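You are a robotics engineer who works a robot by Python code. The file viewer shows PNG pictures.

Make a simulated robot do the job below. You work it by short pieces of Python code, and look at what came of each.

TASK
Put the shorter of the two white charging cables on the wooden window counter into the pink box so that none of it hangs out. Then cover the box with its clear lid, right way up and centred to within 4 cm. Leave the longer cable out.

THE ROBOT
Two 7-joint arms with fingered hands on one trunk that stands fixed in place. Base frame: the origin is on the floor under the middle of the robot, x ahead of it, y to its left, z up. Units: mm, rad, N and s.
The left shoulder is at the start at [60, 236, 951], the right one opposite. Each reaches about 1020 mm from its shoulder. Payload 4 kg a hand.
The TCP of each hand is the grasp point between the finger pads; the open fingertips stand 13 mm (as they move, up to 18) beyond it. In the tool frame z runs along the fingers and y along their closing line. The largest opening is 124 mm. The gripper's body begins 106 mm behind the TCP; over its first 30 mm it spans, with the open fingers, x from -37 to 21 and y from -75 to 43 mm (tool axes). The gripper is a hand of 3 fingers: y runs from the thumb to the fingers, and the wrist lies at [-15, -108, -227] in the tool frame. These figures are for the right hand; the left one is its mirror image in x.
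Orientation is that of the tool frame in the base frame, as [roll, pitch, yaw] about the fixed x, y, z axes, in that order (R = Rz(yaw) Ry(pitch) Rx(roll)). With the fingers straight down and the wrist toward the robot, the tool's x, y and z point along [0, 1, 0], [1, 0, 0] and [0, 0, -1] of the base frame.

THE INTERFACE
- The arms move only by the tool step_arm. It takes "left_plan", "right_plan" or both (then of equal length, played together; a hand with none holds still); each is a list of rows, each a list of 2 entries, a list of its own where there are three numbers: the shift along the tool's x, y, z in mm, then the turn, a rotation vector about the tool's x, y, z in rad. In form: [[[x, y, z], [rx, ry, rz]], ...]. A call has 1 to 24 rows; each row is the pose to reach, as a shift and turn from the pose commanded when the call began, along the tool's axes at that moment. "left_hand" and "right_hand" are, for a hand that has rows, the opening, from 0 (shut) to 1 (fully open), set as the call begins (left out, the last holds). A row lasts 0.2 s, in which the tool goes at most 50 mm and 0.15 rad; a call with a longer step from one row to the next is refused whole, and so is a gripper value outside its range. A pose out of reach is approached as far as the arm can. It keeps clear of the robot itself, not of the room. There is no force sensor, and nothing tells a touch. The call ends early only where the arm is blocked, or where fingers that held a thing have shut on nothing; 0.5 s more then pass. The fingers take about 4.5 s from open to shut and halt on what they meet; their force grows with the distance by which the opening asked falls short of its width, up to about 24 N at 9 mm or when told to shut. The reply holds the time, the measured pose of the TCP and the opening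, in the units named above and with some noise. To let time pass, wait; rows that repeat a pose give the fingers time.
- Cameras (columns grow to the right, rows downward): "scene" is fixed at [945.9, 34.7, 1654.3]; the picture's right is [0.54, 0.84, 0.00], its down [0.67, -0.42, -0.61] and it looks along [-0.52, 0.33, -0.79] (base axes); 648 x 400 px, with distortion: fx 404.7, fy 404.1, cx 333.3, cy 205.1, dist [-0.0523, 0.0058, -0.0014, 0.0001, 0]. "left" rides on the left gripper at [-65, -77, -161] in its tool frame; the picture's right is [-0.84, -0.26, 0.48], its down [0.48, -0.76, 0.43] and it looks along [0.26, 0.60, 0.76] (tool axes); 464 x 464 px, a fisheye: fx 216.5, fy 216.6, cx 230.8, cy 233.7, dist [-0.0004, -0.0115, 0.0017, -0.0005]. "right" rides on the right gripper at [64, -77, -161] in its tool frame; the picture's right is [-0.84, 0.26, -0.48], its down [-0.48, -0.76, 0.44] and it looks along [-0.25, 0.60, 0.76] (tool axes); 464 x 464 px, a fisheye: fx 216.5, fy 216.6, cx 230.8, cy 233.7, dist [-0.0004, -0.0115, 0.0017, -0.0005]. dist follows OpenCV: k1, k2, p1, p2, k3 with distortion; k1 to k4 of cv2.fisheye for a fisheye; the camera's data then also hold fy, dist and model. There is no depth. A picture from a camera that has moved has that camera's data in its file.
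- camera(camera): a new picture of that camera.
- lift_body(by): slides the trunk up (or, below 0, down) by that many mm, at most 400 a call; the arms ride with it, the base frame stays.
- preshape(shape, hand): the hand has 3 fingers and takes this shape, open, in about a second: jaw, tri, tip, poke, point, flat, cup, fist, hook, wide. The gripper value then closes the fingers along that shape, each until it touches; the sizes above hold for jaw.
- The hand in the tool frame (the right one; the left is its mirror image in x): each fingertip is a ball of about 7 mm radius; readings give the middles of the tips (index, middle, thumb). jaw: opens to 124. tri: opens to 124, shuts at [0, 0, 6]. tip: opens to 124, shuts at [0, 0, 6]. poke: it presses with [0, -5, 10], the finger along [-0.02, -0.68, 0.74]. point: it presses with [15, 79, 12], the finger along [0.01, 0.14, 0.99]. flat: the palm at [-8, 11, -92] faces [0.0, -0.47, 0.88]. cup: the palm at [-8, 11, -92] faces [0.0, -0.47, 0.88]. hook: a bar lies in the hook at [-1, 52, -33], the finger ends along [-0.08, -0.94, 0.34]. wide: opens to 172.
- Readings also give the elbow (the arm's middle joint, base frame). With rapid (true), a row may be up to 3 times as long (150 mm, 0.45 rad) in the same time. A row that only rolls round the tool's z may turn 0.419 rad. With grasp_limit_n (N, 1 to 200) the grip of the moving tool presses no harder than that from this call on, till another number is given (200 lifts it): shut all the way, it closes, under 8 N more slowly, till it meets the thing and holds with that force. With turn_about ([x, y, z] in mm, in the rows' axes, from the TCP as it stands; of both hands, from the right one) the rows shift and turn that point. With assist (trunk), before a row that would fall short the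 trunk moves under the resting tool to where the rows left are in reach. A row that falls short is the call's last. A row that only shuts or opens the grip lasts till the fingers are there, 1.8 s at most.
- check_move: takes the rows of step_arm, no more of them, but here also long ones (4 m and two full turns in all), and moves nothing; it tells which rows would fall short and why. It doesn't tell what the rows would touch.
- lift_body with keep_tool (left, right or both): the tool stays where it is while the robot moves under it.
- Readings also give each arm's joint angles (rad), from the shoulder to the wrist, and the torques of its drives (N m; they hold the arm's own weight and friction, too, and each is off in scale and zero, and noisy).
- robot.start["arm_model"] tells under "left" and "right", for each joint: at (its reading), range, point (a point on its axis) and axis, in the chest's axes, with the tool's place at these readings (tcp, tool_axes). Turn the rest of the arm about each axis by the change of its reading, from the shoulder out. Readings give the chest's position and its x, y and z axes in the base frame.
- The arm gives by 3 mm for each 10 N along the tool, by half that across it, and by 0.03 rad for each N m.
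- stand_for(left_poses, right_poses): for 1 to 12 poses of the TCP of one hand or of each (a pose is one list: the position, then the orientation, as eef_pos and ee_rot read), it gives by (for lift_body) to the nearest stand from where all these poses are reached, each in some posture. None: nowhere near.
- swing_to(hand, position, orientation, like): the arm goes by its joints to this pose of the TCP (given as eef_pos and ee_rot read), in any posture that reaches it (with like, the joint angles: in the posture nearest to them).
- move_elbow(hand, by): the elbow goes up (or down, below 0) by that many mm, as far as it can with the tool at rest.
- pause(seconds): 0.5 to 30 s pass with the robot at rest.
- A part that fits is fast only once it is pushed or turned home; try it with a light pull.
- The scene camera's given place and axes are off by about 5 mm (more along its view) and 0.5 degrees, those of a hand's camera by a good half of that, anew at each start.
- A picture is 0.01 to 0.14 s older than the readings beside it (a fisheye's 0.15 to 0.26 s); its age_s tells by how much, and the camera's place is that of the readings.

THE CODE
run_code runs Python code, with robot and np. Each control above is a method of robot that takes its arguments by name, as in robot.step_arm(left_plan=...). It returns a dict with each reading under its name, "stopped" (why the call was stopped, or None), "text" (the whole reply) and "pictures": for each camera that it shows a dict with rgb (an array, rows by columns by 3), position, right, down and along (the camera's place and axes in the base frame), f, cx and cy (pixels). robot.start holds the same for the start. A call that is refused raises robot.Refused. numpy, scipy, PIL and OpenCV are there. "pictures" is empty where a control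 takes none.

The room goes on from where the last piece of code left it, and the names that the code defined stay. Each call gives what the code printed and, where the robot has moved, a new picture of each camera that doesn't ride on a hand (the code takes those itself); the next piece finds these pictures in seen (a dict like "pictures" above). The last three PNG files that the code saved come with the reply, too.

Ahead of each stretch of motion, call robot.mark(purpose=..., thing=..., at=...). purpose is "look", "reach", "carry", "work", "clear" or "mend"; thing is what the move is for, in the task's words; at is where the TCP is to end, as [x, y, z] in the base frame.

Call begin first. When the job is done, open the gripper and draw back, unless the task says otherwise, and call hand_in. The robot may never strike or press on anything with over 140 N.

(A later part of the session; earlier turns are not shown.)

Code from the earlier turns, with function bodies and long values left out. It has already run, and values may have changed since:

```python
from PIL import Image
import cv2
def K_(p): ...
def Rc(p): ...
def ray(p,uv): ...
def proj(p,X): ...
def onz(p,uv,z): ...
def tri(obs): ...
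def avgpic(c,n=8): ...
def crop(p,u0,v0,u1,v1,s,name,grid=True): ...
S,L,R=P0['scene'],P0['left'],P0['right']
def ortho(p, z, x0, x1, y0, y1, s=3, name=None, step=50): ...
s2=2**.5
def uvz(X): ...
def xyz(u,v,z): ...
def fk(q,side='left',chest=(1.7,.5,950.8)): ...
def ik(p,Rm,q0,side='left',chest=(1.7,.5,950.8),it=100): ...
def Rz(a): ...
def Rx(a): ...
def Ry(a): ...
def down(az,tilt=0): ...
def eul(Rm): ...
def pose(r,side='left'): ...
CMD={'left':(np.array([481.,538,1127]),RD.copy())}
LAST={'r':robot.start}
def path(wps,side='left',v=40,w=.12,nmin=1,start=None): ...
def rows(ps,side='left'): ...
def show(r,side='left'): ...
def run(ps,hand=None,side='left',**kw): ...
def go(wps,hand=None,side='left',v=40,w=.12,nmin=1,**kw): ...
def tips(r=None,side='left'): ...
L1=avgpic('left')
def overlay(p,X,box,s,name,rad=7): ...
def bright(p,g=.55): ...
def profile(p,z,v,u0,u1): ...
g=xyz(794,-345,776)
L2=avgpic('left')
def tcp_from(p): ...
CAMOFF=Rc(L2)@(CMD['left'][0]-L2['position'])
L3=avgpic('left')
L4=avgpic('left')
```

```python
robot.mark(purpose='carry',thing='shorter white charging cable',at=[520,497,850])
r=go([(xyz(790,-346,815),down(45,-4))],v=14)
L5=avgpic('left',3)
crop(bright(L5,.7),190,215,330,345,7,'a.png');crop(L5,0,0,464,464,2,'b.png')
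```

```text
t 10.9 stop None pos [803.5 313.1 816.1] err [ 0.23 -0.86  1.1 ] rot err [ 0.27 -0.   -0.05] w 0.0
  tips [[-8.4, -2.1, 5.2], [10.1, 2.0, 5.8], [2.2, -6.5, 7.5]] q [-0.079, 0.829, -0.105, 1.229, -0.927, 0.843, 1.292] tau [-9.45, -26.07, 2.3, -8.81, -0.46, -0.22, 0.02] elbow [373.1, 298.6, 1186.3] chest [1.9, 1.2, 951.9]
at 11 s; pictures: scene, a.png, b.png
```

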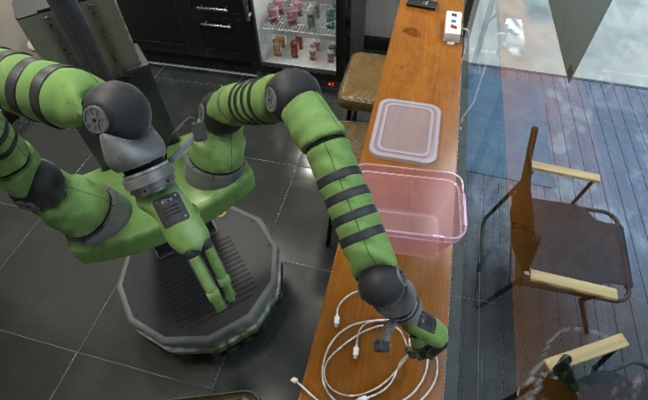

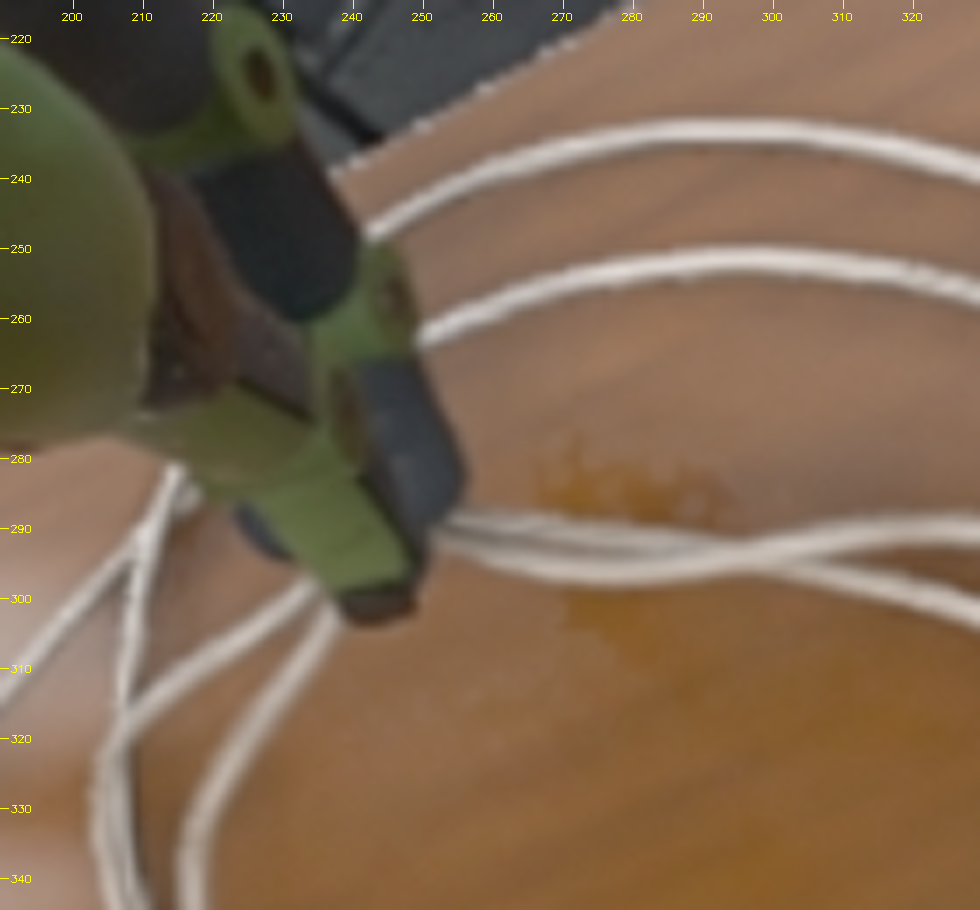

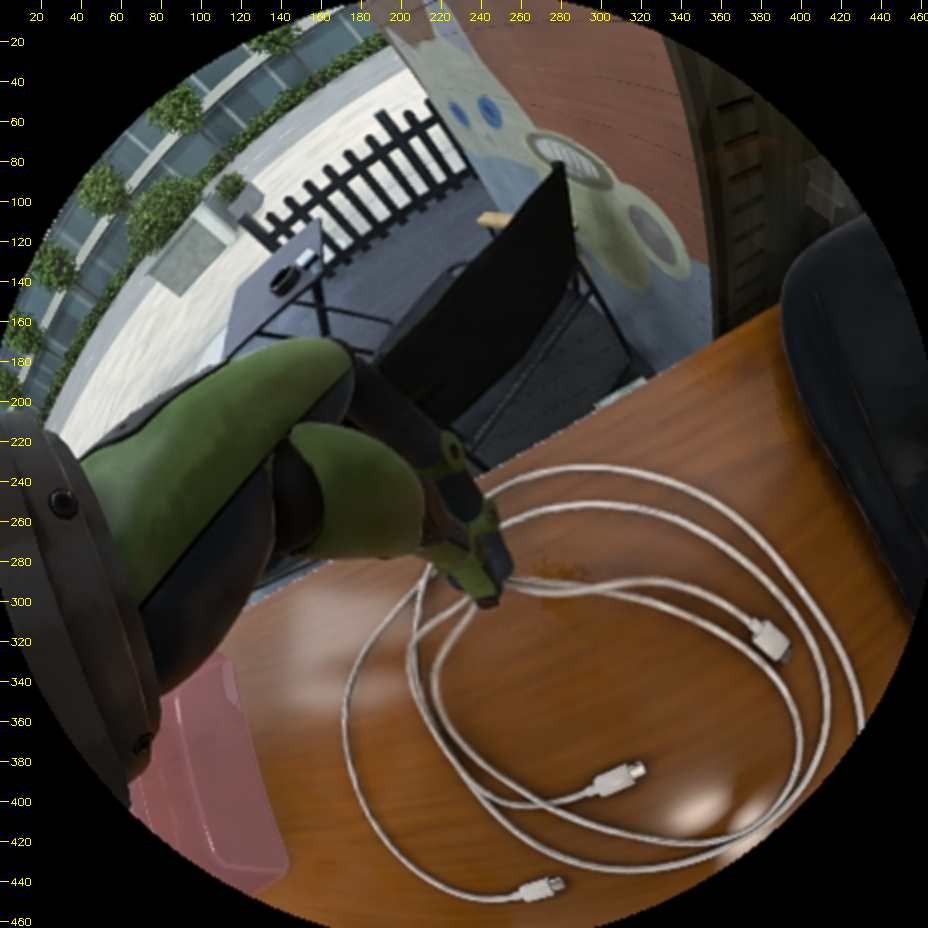

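```python
wp=[((765,275,960),down(45,0)),((735,275,1150),down(45,8))]
print(robot.check_move(left_plan=rows([(np.array(p,float),Rm) for p,Rm in wp]))['text'])
r=go(wp,v=26)
L6=avgpic('left',2);R6=avgpic('right',2);S6=avgpic('scene',2)
crop(L6,0,0,464,464,2,'a.png');crop(R6,0,0,464,464,2,'b.png');crop(S6,270,200,490,400,4,'c.png')
```

```text
every row is in reach
left fingertips at the last pose, as now bent (base frame): [[740.0, 267.0, 1146.0], [732.0, 281.0, 1146.0], [731.0, 270.0, 1143.0]]
t 14.8 stop None pos [ 734.4  273.  1151.9] err [-0.6 -2.   1.9] rot err [ 0.12 -0.06  0.  ] w 0.0
  tips [[-6.3, -2.6, 4.1], [5.6, 3.6, 8.5], [2.0, -4.4, 7.1]] q [-0.375, 0.492, -0.094, 1.084, -0.988, 1.288, 1.131] tau [-7.21, -17.89, 2.29, -9.36, -0.8, -0.47, 0.07] elbow [270.5, 276.4, 1291.0] chest [1.6, 1.1, 951.2]
at 15 s; pictures: scene, a.png, b.png, c.png
```

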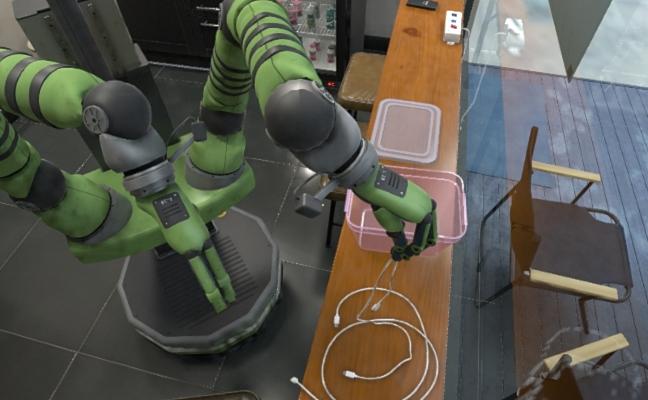

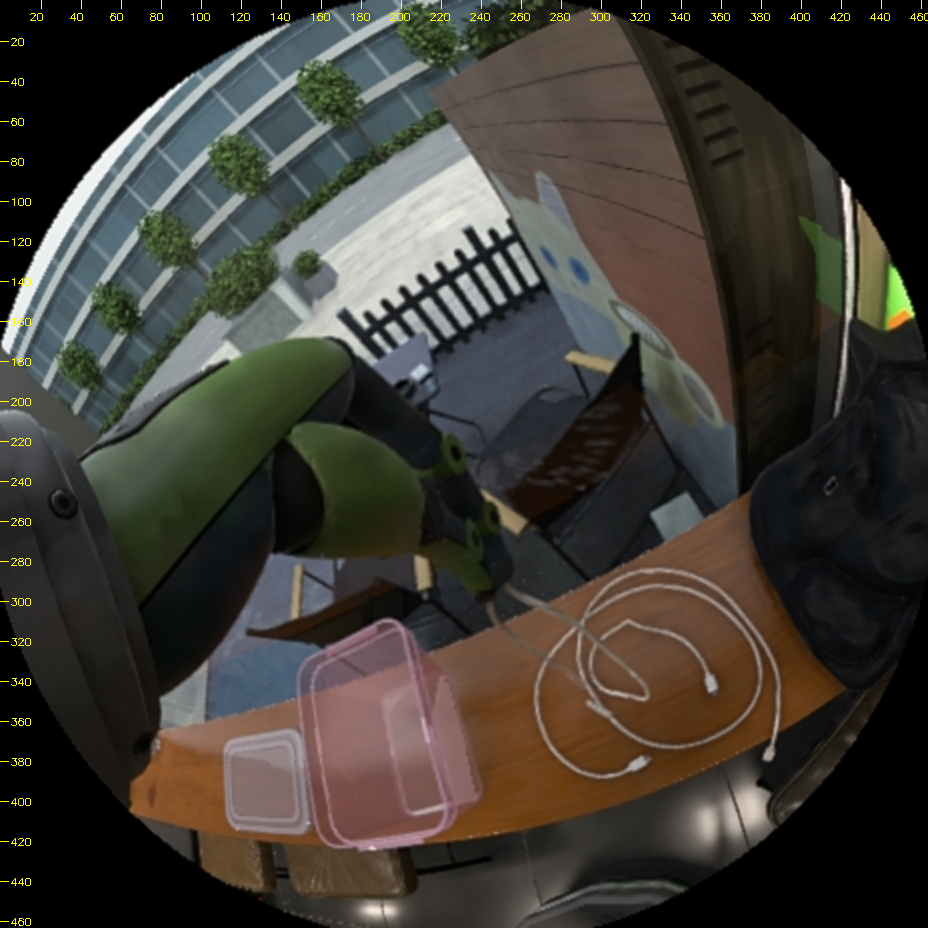

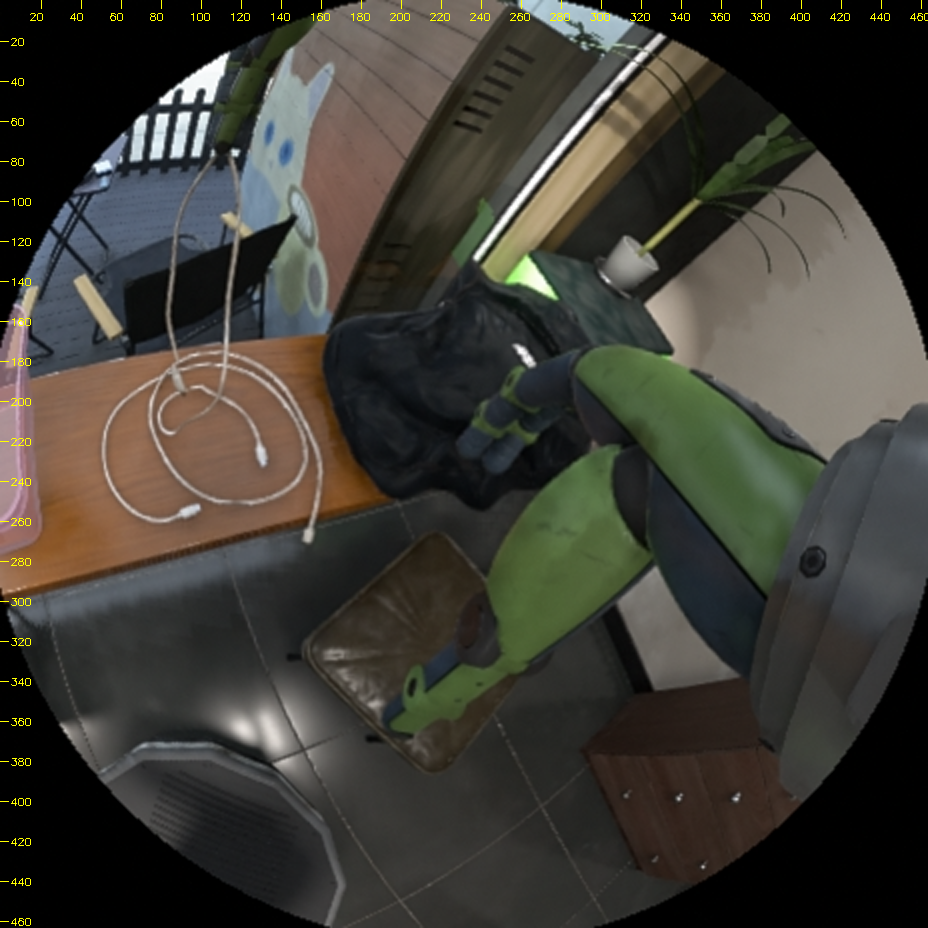

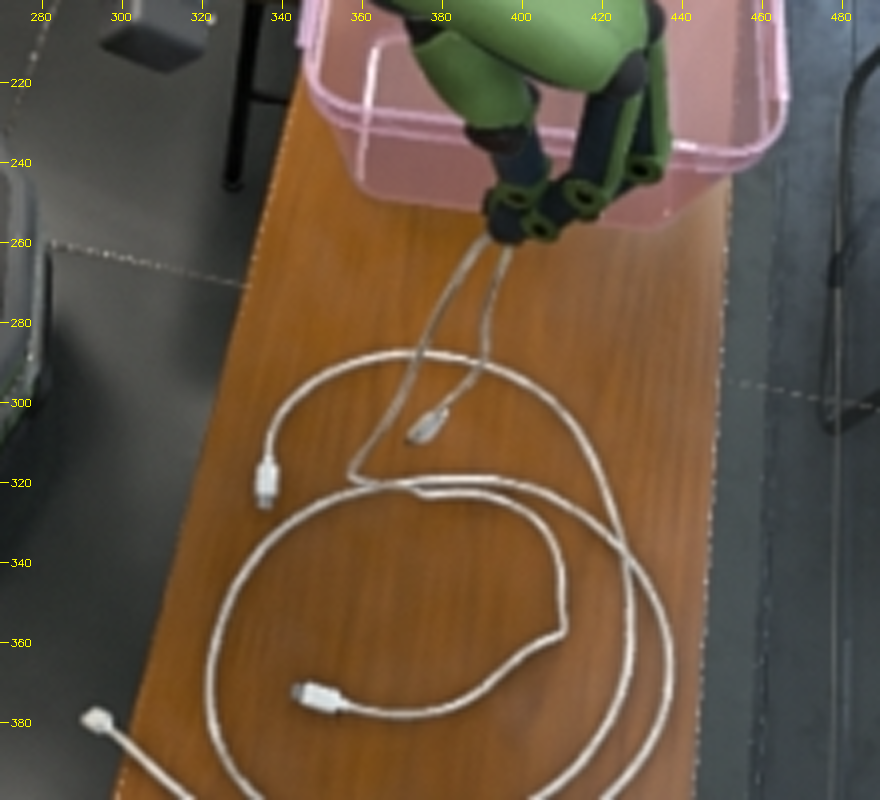

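```python
X,e=tri([(S,(569,82)),(L,(76,167))]);print(uvz(X),e)
L6=avgpic('left',8);R6=avgpic('right',8);S6=avgpic('scene',8)
crop(bright(L6,.55),215,255,285,325,12,'a.png');crop(bright(R6,.6),85,45,145,105,14,'b.png')
print('plug A',tri([(S6,(376.5,305.5)),(R6,(89,188.5))]))
print('plug B',onz(L6,[(355.5,340.5)],753))
print('kink',onz(L6,[(314,310)],753))
```

```text
[[ 955.72   -1.4  1252.71]] [3.2, 3.2]
plug A (array([711.61, 283.78, 901.06]), [1.9, 1.9])
plug B [[762.93 180.08 753.  ]]
kink [[803.07 311.01 753.  ]]
at 16 s; pictures: a.png, b.png
```

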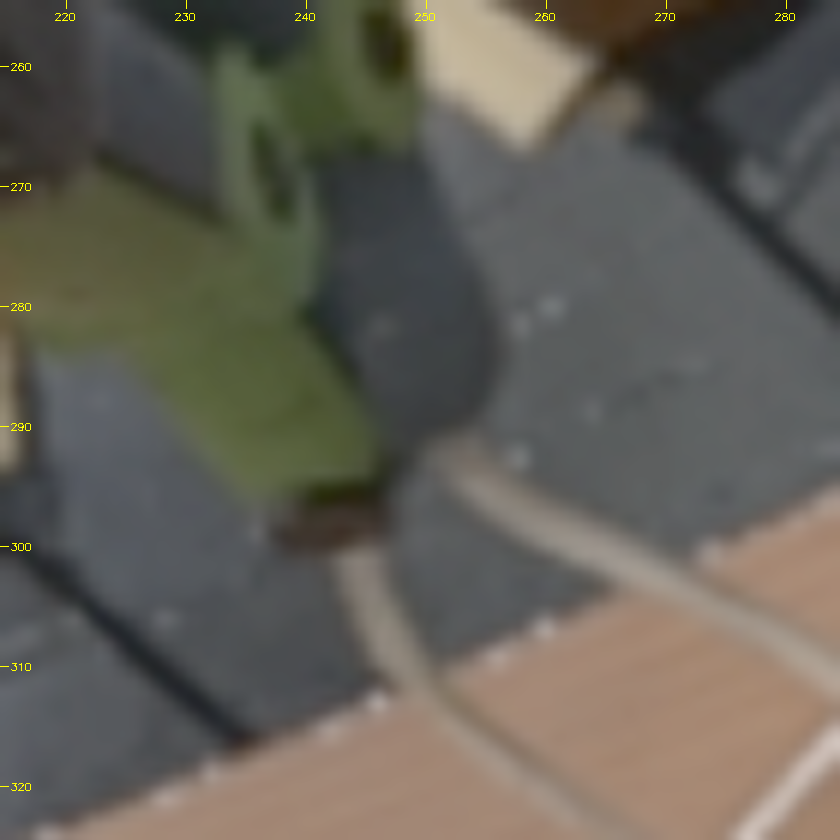

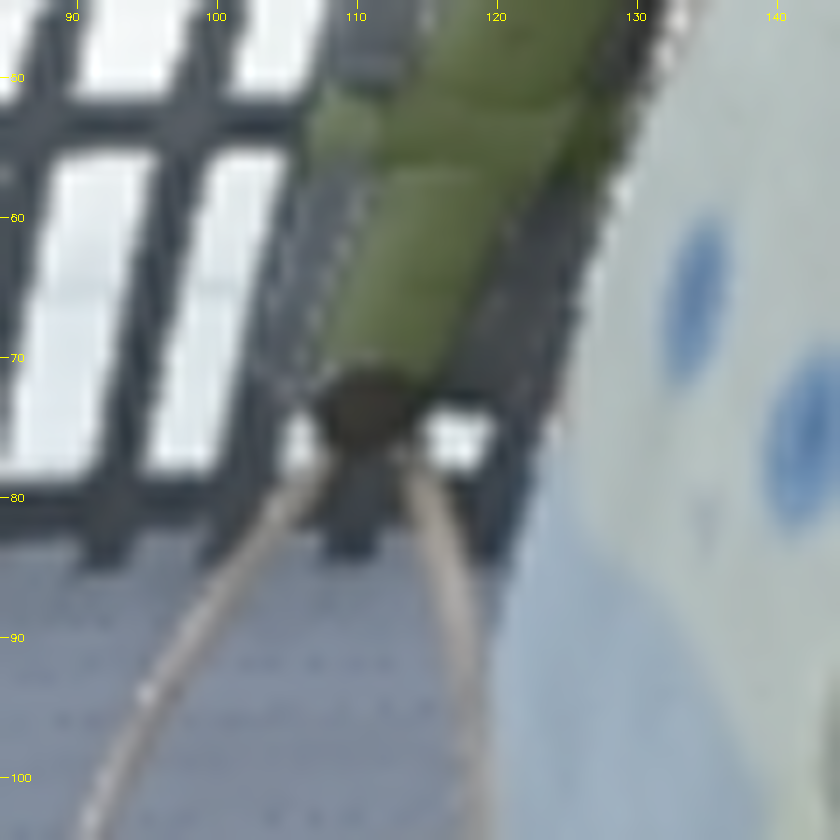

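```python
r=robot.lift_body(by=260);LAST['r']=r
CMD['left']=(CMD['left'][0]+[0,0,260],CMD['left'][1]);show(r)
L7=avgpic('left',1);R7=avgpic('right',1);S7=avgpic('scene',1)
crop(L7,0,0,464,464,2,'a.png');crop(R7,0,0,464,464,2,'b.png')
```

```text
t 19.8 stop None pos [ 735.6  272.9 1410.1] err [ 0.6 -2.1  0.1] rot err [ 0.12 -0.06  0.  ] w 0.0
  tips [[-6.3, -2.6, 4.1], [5.6, 3.6, 8.5], [2.0, -4.4, 7.1]] q [-0.358, 0.49, -0.066, 1.089, -1.005, 1.293, 1.14] tau [-6.78, -18.09, 2.66, -9.68, -0.83, -0.42, 0.0] elbow [269.0, 278.1, 1551.0] chest [3.1, 0.6, 1210.2]
at 20 s; pictures: scene, a.png, b.png
```

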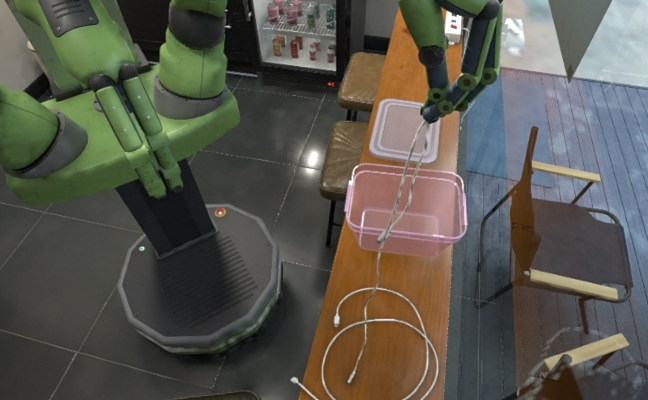

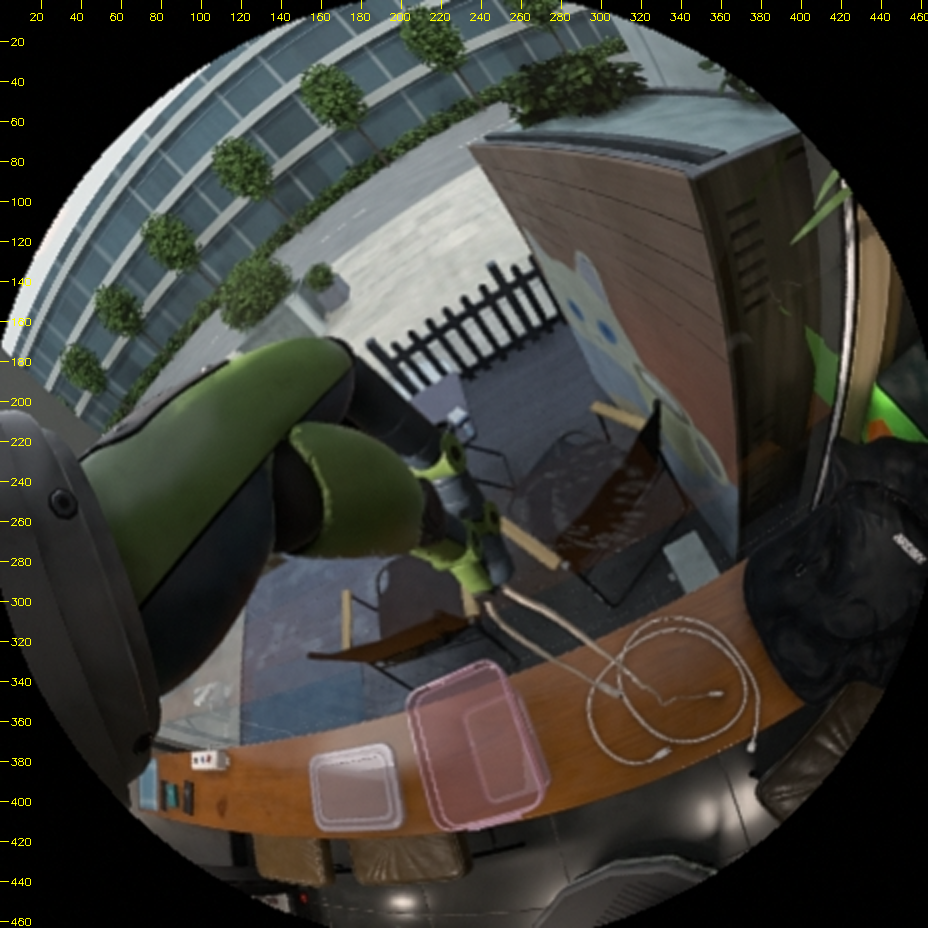

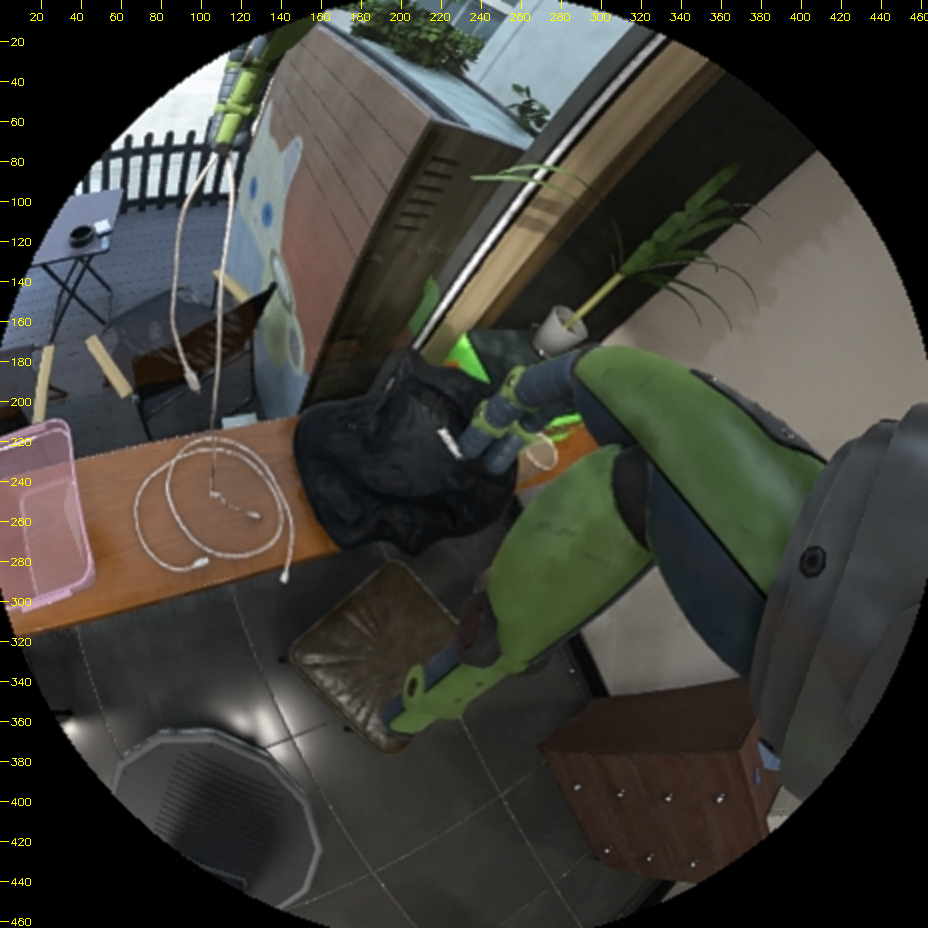

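```python
L7=avgpic('left',6)
def orthoU(p,z,u0,u1,v0,v1,s=3,name=None,step=50):
    vs=np.arange(v1,v0,-1/s);us=np.arange(u1,u0,-1/s)
    VV,UU=np.meshgrid(vs,us)
    uv=proj(p,np.c_[((UU-VV)/s2).ravel(),((UU+VV)/s2).ravel(),np.full(UU.size,z)]).astype(np.float32)
    im=cv2.remap(p['rgb'],uv[:,0].reshape(UU.shape),uv[:,1].reshape(UU.shape),cv2.INTER_CUBIC).copy()
    for x in range(int(np.ceil(u0/step))*step,int(u1),step):
        for y in range(int(np.ceil(v0/step))*step,int(v1),step):
            cv2.drawMarker(im,(int((v1-y)*s),int((u1-x)*s)),(0,255,255),cv2.MARKER_CROSS,6,1)
        cv2.putText(im,'u%d'%x,(2,int((u1-x)*s)+4),0,.4,(255,255,0),1)
    for y in range(int(np.ceil(v0/step))*step,int(v1),step): cv2.putText(im,'v%d'%y,(int((v1-y)*s)-12,12),0,.4,(255,255,0),1)
    if name: Image.fromarray(im).save(name)
    return im
Image.fromarray(np.hstack([orthoU(p,890,540,900,-160,130,1.7) for p in (L,L6,L7)])).save('a.png')
Image.fromarray(np.hstack([orthoU(p,762,540,900,220,550,1.5) for p in (L,L6,L7)])).save('b.png')
wp=[((700,315,1560),down(45,35)),((615,400,1608),down(45,45)),((515,500,1608),down(45,45))]
print(robot.check_move(left_plan=rows([(np.array(p,float),Rm) for p,Rm in wp]))['text'])
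q=np.array(LAST['r']['left_joint angles'])
for p,Rm in wp:
    q,e=ik(np.array(p,float),Rm,q,chest=(2,.5,1210));print(p,q,round(e,4),fk(q,chest=(2,.5,1210))[2][[3,5]].ravel())
```

```text
every row is in reach
left fingertips at the last pose, as now bent (base frame): [[520.0, 494.0, 1604.0], [516.0, 508.0, 1606.0], [515.0, 501.0, 1601.0]]
(700, 315, 1560) [-0.55  0.3  -0.16  1.23 -1.44  1.24  1.26] 0.0 [ 195.65  289.93 1582.68  535.09  171.45 1684.  ]
(615, 400, 1608) [-0.59 -0.   -0.19  1.52 -1.67  1.18  1.32] 0.0 [  96.5   357.   1589.4   437.2   243.56 1692.24]
(515, 500, 1608) [-0.56 -0.3  -0.23  1.7  -1.68  1.11  1.2 ] 0.0 [  -4.46  416.91 1560.31  337.21  343.56 1692.24]
at 23 s; pictures: scene, a.png, b.png
```

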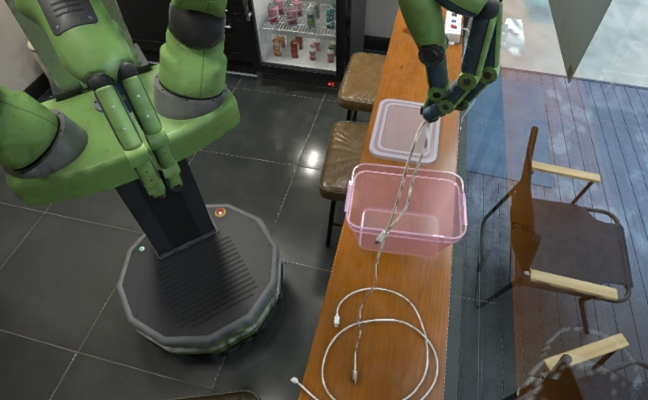

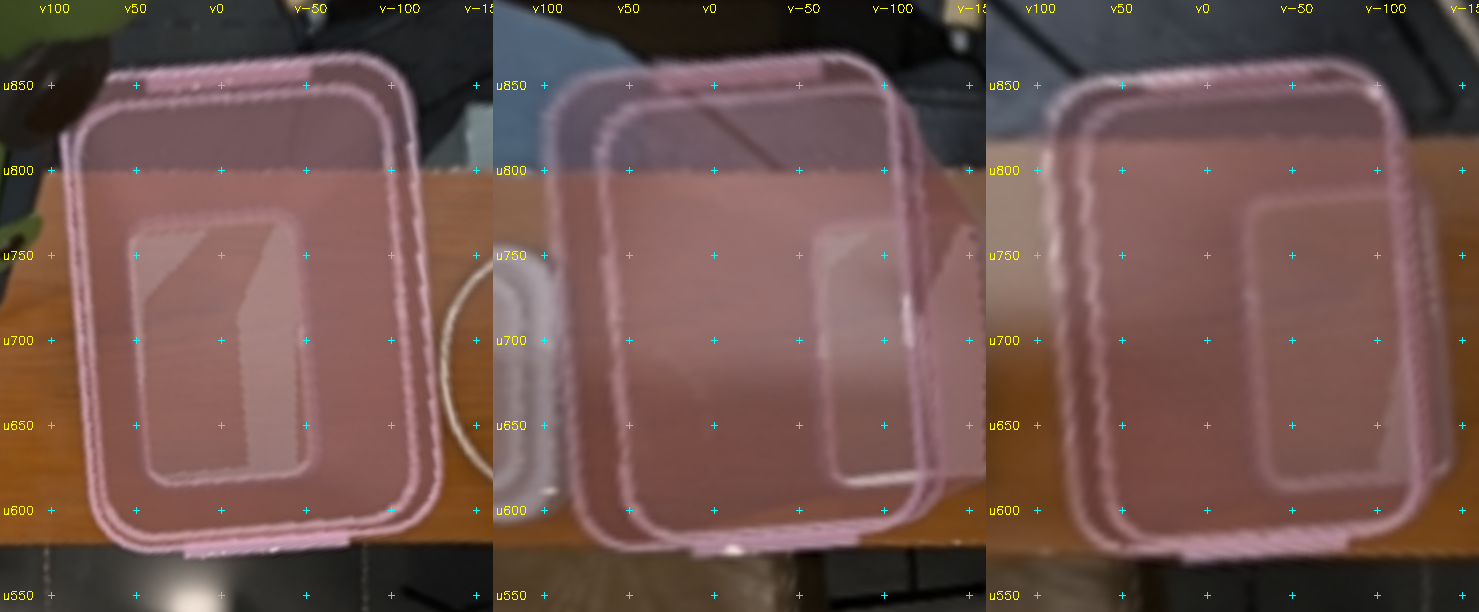

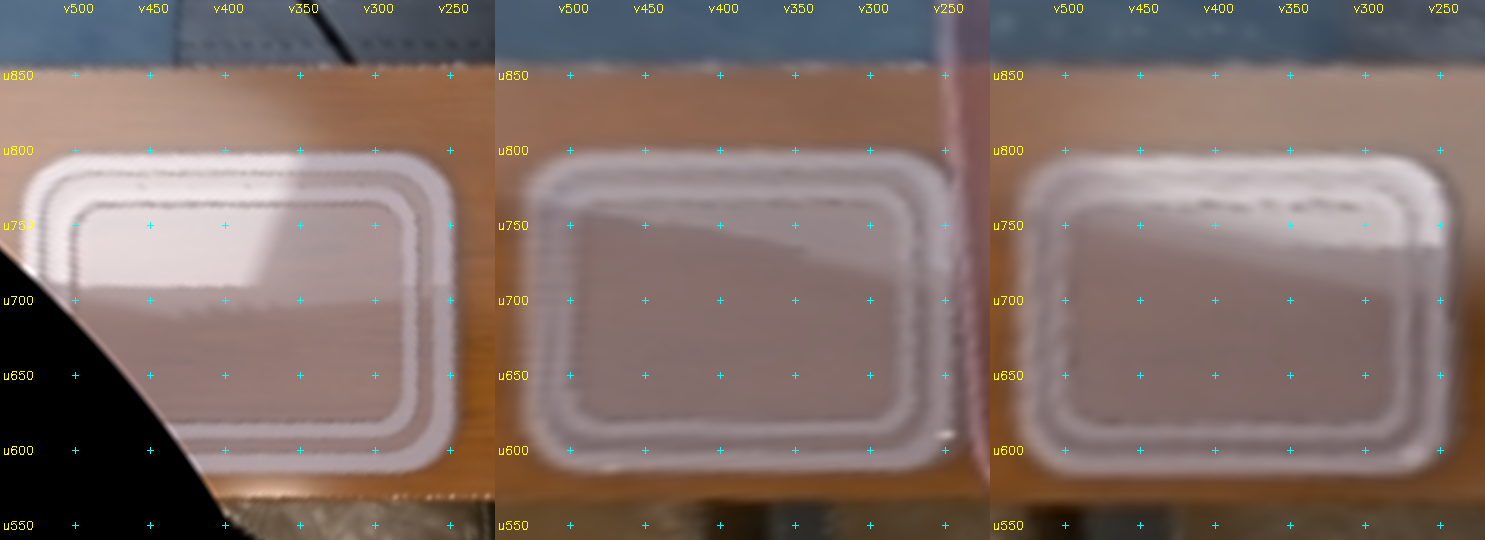

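```python
wp=[((700,315,1560),down(45,28)),((620,398,1612),down(45,35)),((522,498,1612),down(45,35))]
print(robot.check_move(left_plan=rows([(np.array(p,float),Rm) for p,Rm in wp]))['text'])
r=go(wp,v=22,w=.06)
def snap():
    return avgpic('left',1),avgpic('right',1),avgpic('scene',1)
L8,R8,S8=snap()
crop(L8,0,0,464,464,2,'a.png');crop(R8,0,0,464,464,2,'b.png');crop(S8,300,0,520,300,3,'c.png')
```

```text
every row is in reach
left fingertips at the last pose, as now bent (base frame): [[526.0, 491.0, 1608.0], [523.0, 506.0, 1608.0], [521.0, 498.0, 1605.0]]
t 28.0 stop None pos [ 522.7  497.4 1612.9] err [ 0.7 -0.6  0.9] rot err [ 0.42 -0.25  0.05] w 0.0
  tips [[-6.3, -2.6, 4.1], [5.6, 3.6, 8.5], [1.9, -3.1, 6.7]] q [-0.487, -0.209, -0.188, 1.497, -1.412, 1.161, 0.993] tau [-2.29, -1.04, 4.34, -8.12, -0.92, -0.64, 0.12] elbow [24.2, 400.0, 1572.6] chest [2.2, 2.3, 1210.4]
at 28 s; pictures: scene, a.png, b.png, c.png
```

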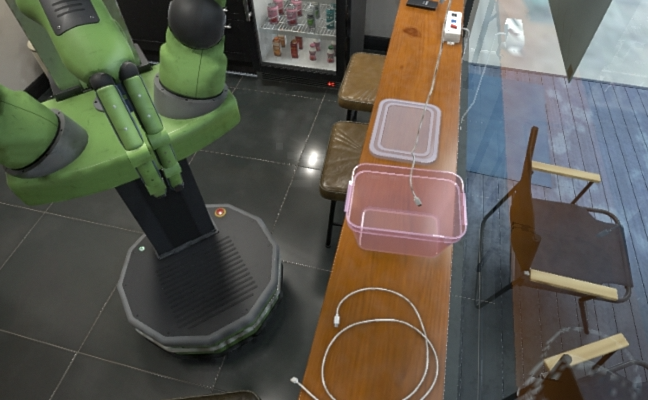

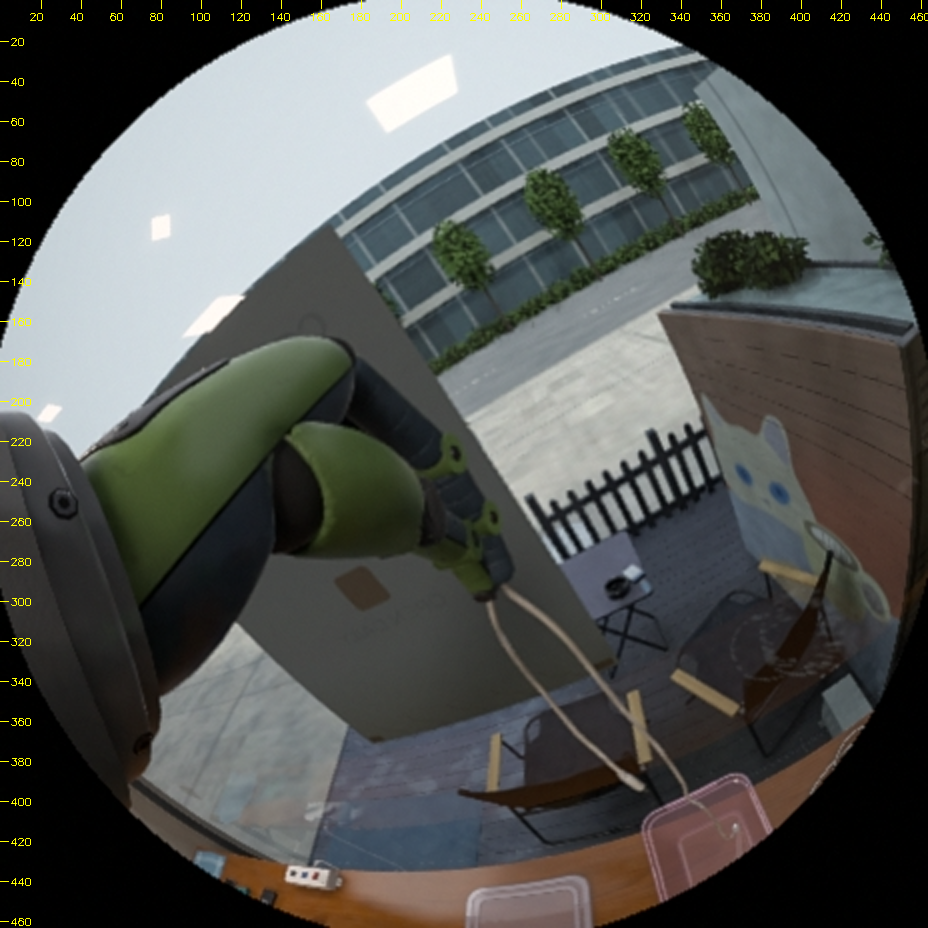

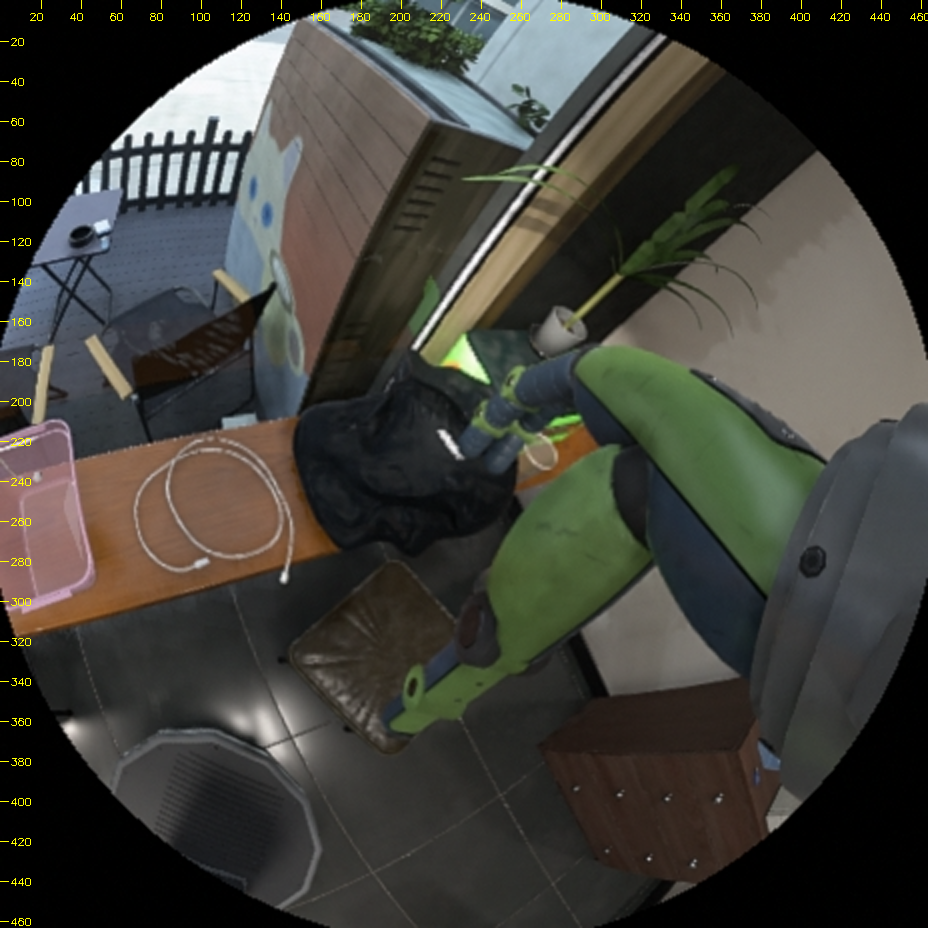

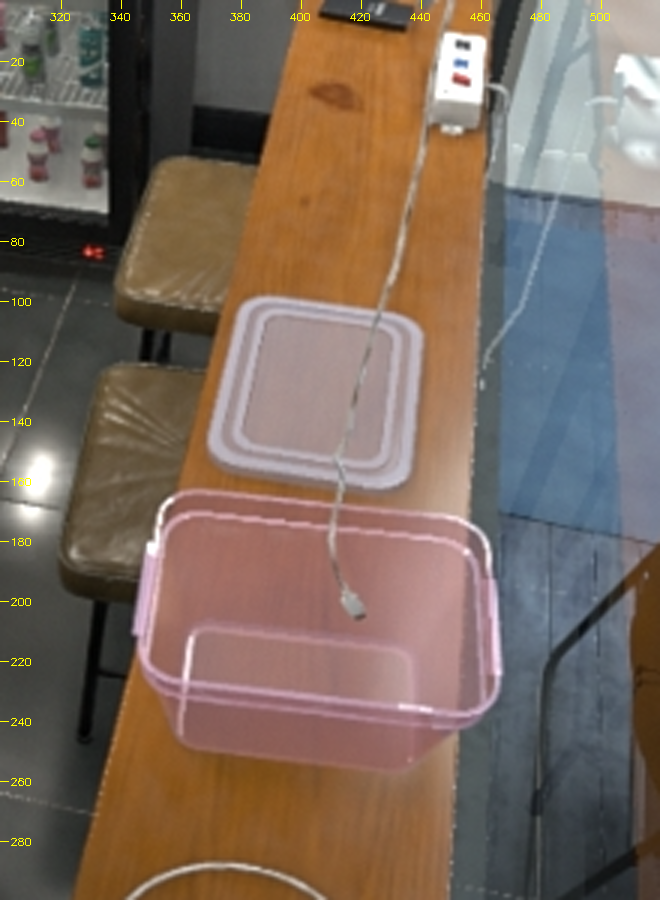

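```python
X,e=tri([(S8,(417,201)),(R8,(18.5,238)),(L8,(367,413.5))]);print(uvz(X),e)
U=uvz(X)[0]
if abs(U[0]-721)<80 and abs(U[1]+17)<75:
    r=robot.lift_body(by=-260);LAST['r']=r
    CMD['left']=(CMD['left'][0]+[0,0,-260],CMD['left'][1]);show(r)
L8,R8,S8=snap()
crop(L8,200,250,464,464,4,'a.png');crop(S8,300,0,520,300,3,'c.png')
```

```text
[[745.54 -64.87 953.09]] [8.7, 2.5, 6.5]
t 34.5 stop None pos [ 522.8  497.4 1352.7] err [ 0.8 -0.6  0.7] rot err [-0.04 -0.12  0.07] w 0.0
  tips [[-6.3, -2.6, 4.1], [5.6, 3.6, 8.5], [1.9, -3.1, 6.7]] q [-0.482, -0.213, -0.185, 1.506, -1.421, 1.155, 0.998] tau [-2.14, -1.88, 4.11, -8.2, -1.0, -0.79, 0.11] elbow [22.8, 397.8, 1317.3] chest [1.3, 0.6, 951.4]
at 35 s; pictures: scene, a.png, c.png
```

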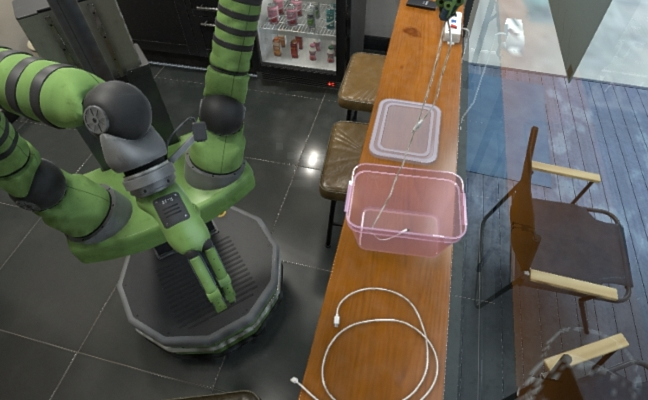

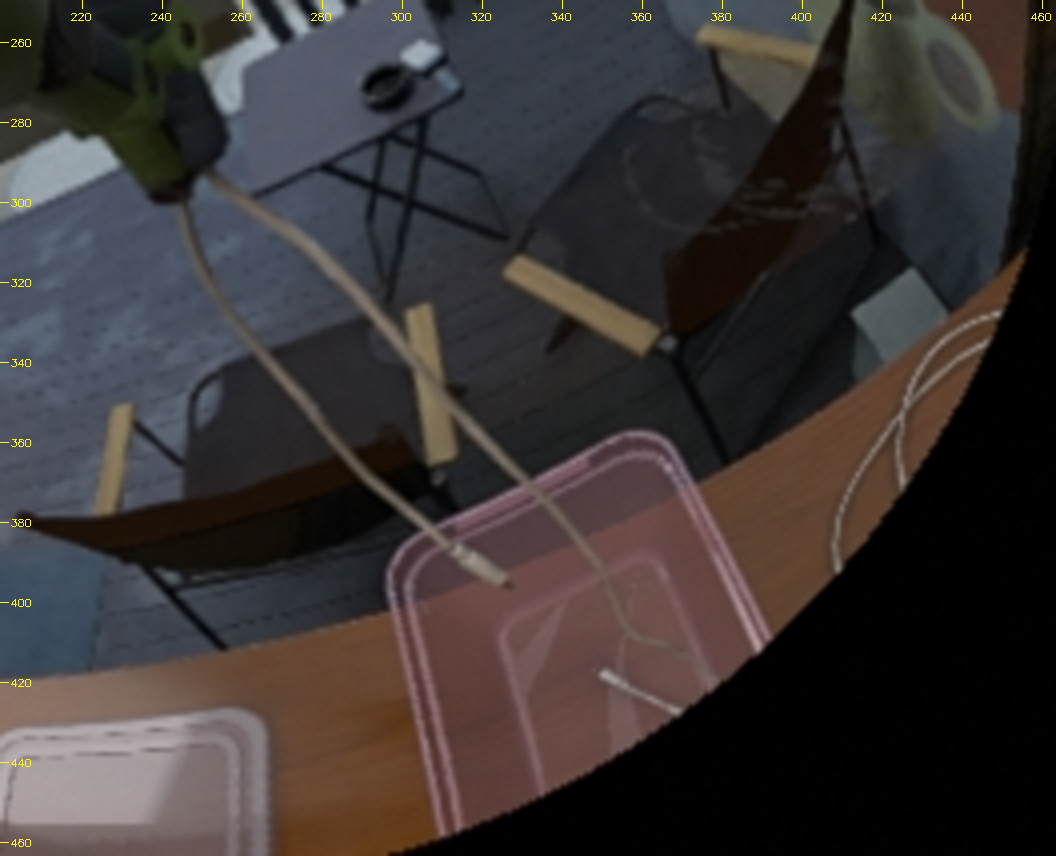

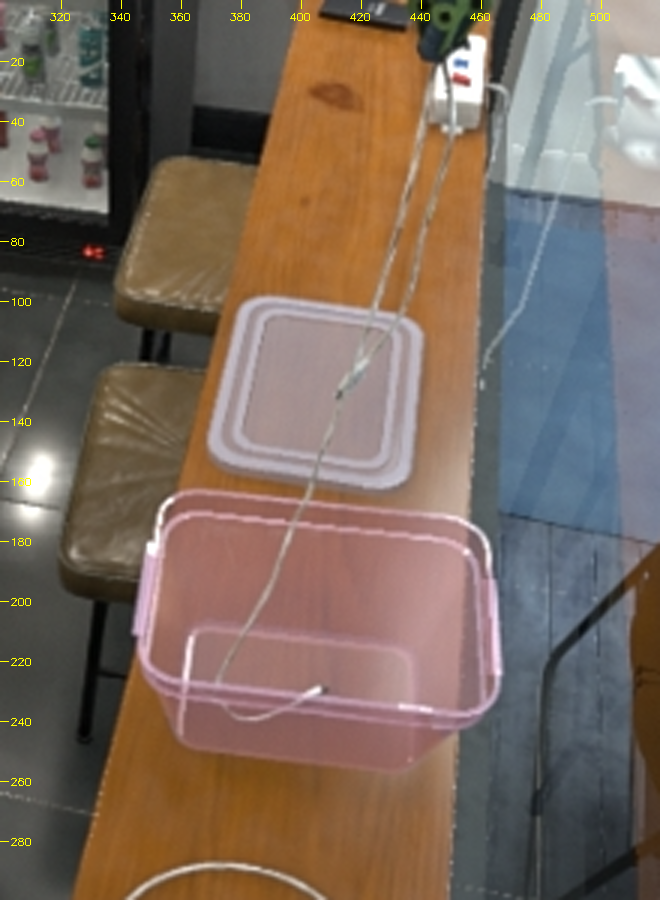

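```python
r=go([(xyz(728,-20,1070),down(48,0))],v=24,w=.06)
L8,R8,S8=snap()
crop(L8,130,200,430,464,3,'a.png');crop(S8,320,80,500,280,5,'c.png')
```

```text
t 39.4 stop None pos [ 528.7  500.1 1070.8] err [-0.22 -0.53  0.8 ] rot err [ 0.21  0.06 -0.03] w 0.0
  tips [[-6.3, -2.6, 4.1], [5.6, 3.6, 8.5], [1.9, -3.1, 6.7]] q [-0.316, -0.066, -0.45, 1.751, -0.901, 0.979, 0.955] tau [-3.77, -6.29, 4.34, -9.13, -0.56, -0.56, 0.07] elbow [74.0, 383.9, 1324.3] chest [1.5, 0.6, 951.4]
at 39 s; pictures: scene, a.png, c.png
```

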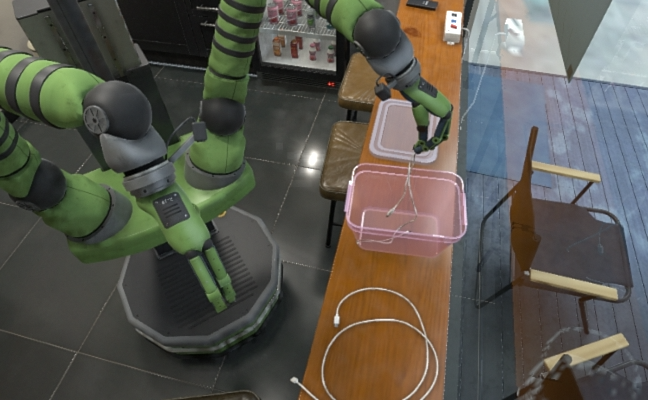

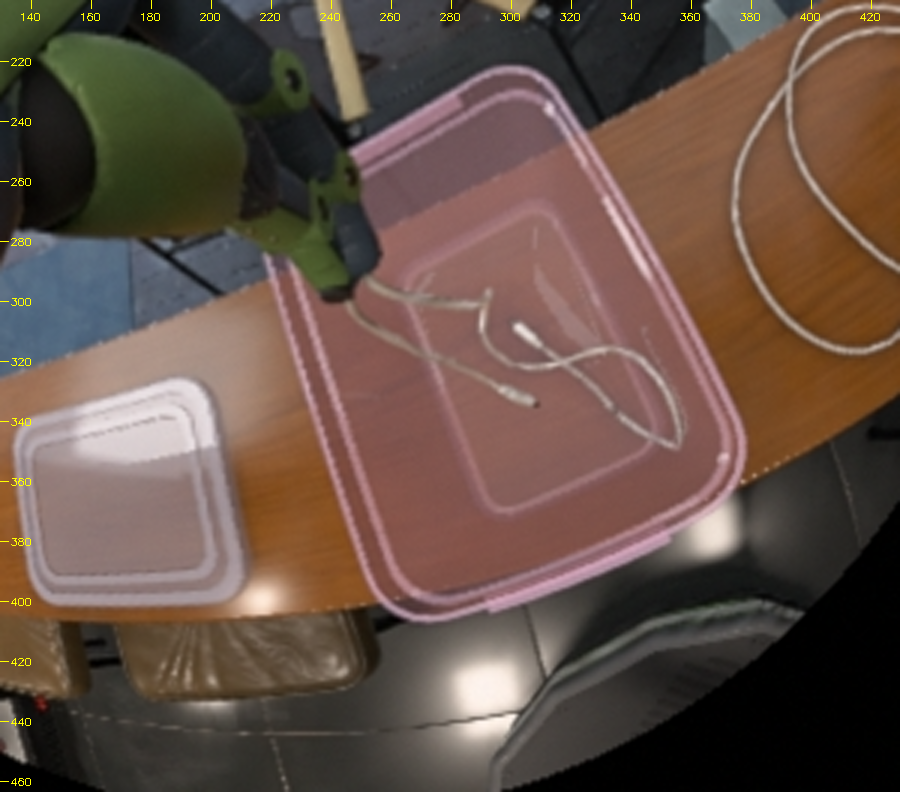

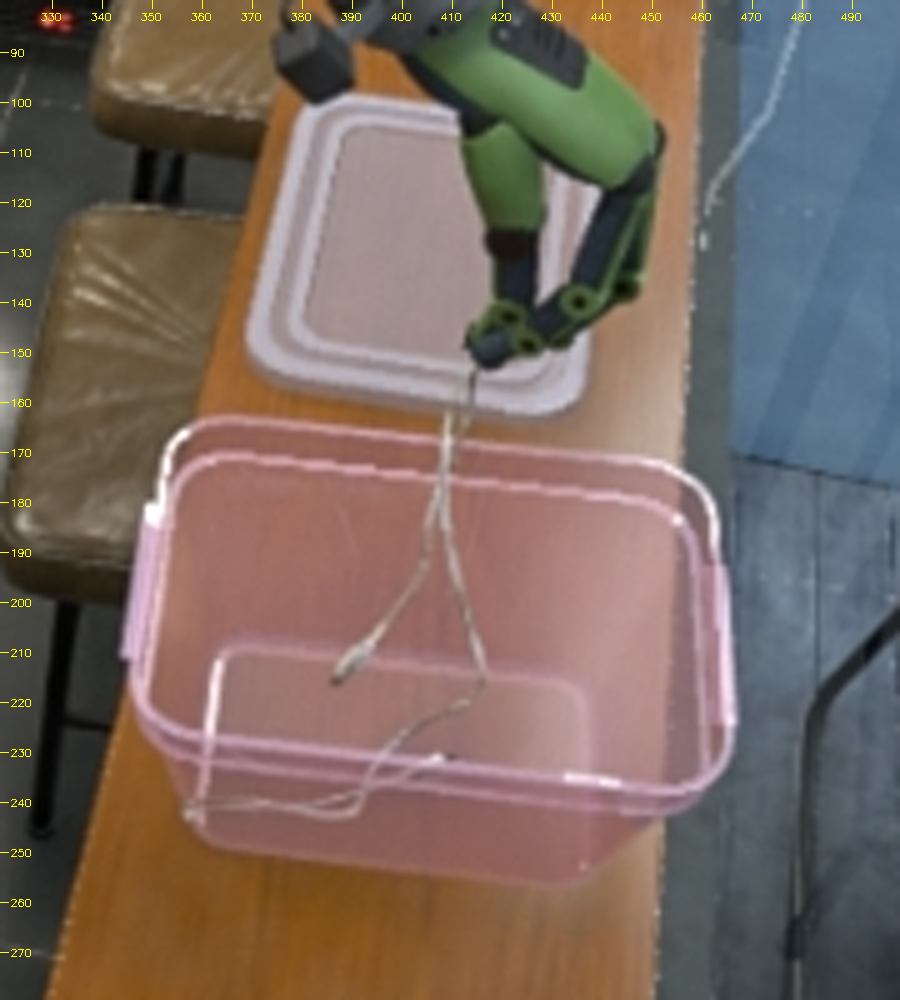

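```python
L9=avgpic('left',6)
r=go([(xyz(750,-12,805),down(50,-5))],v=22,w=.06)
L8,R8,S8=snap()
crop(L8,0,0,464,464,2,'a.png');crop(S8,320,80,500,280,5,'c.png')
```

```text
t 42.7 stop None pos [538.6 520.7 804.7] err [-0.22 -1.14 -0.3 ] rot err [ 0.13 -0.22  0.16] w 0.0
  tips [[-6.3, -2.6, 4.1], [5.8, 5.6, 8.6], [1.9, -3.1, 6.7]] q [-0.176, 0.323, -0.698, 2.018, -1.049, 0.333, 1.302] tau [-5.9, -12.78, 0.7, -7.49, -0.26, -0.37, 0.05] elbow [217.0, 361.9, 1295.5] chest [2.3, -0.4, 950.3]
at 43 s; pictures: scene, a.png, c.png
```

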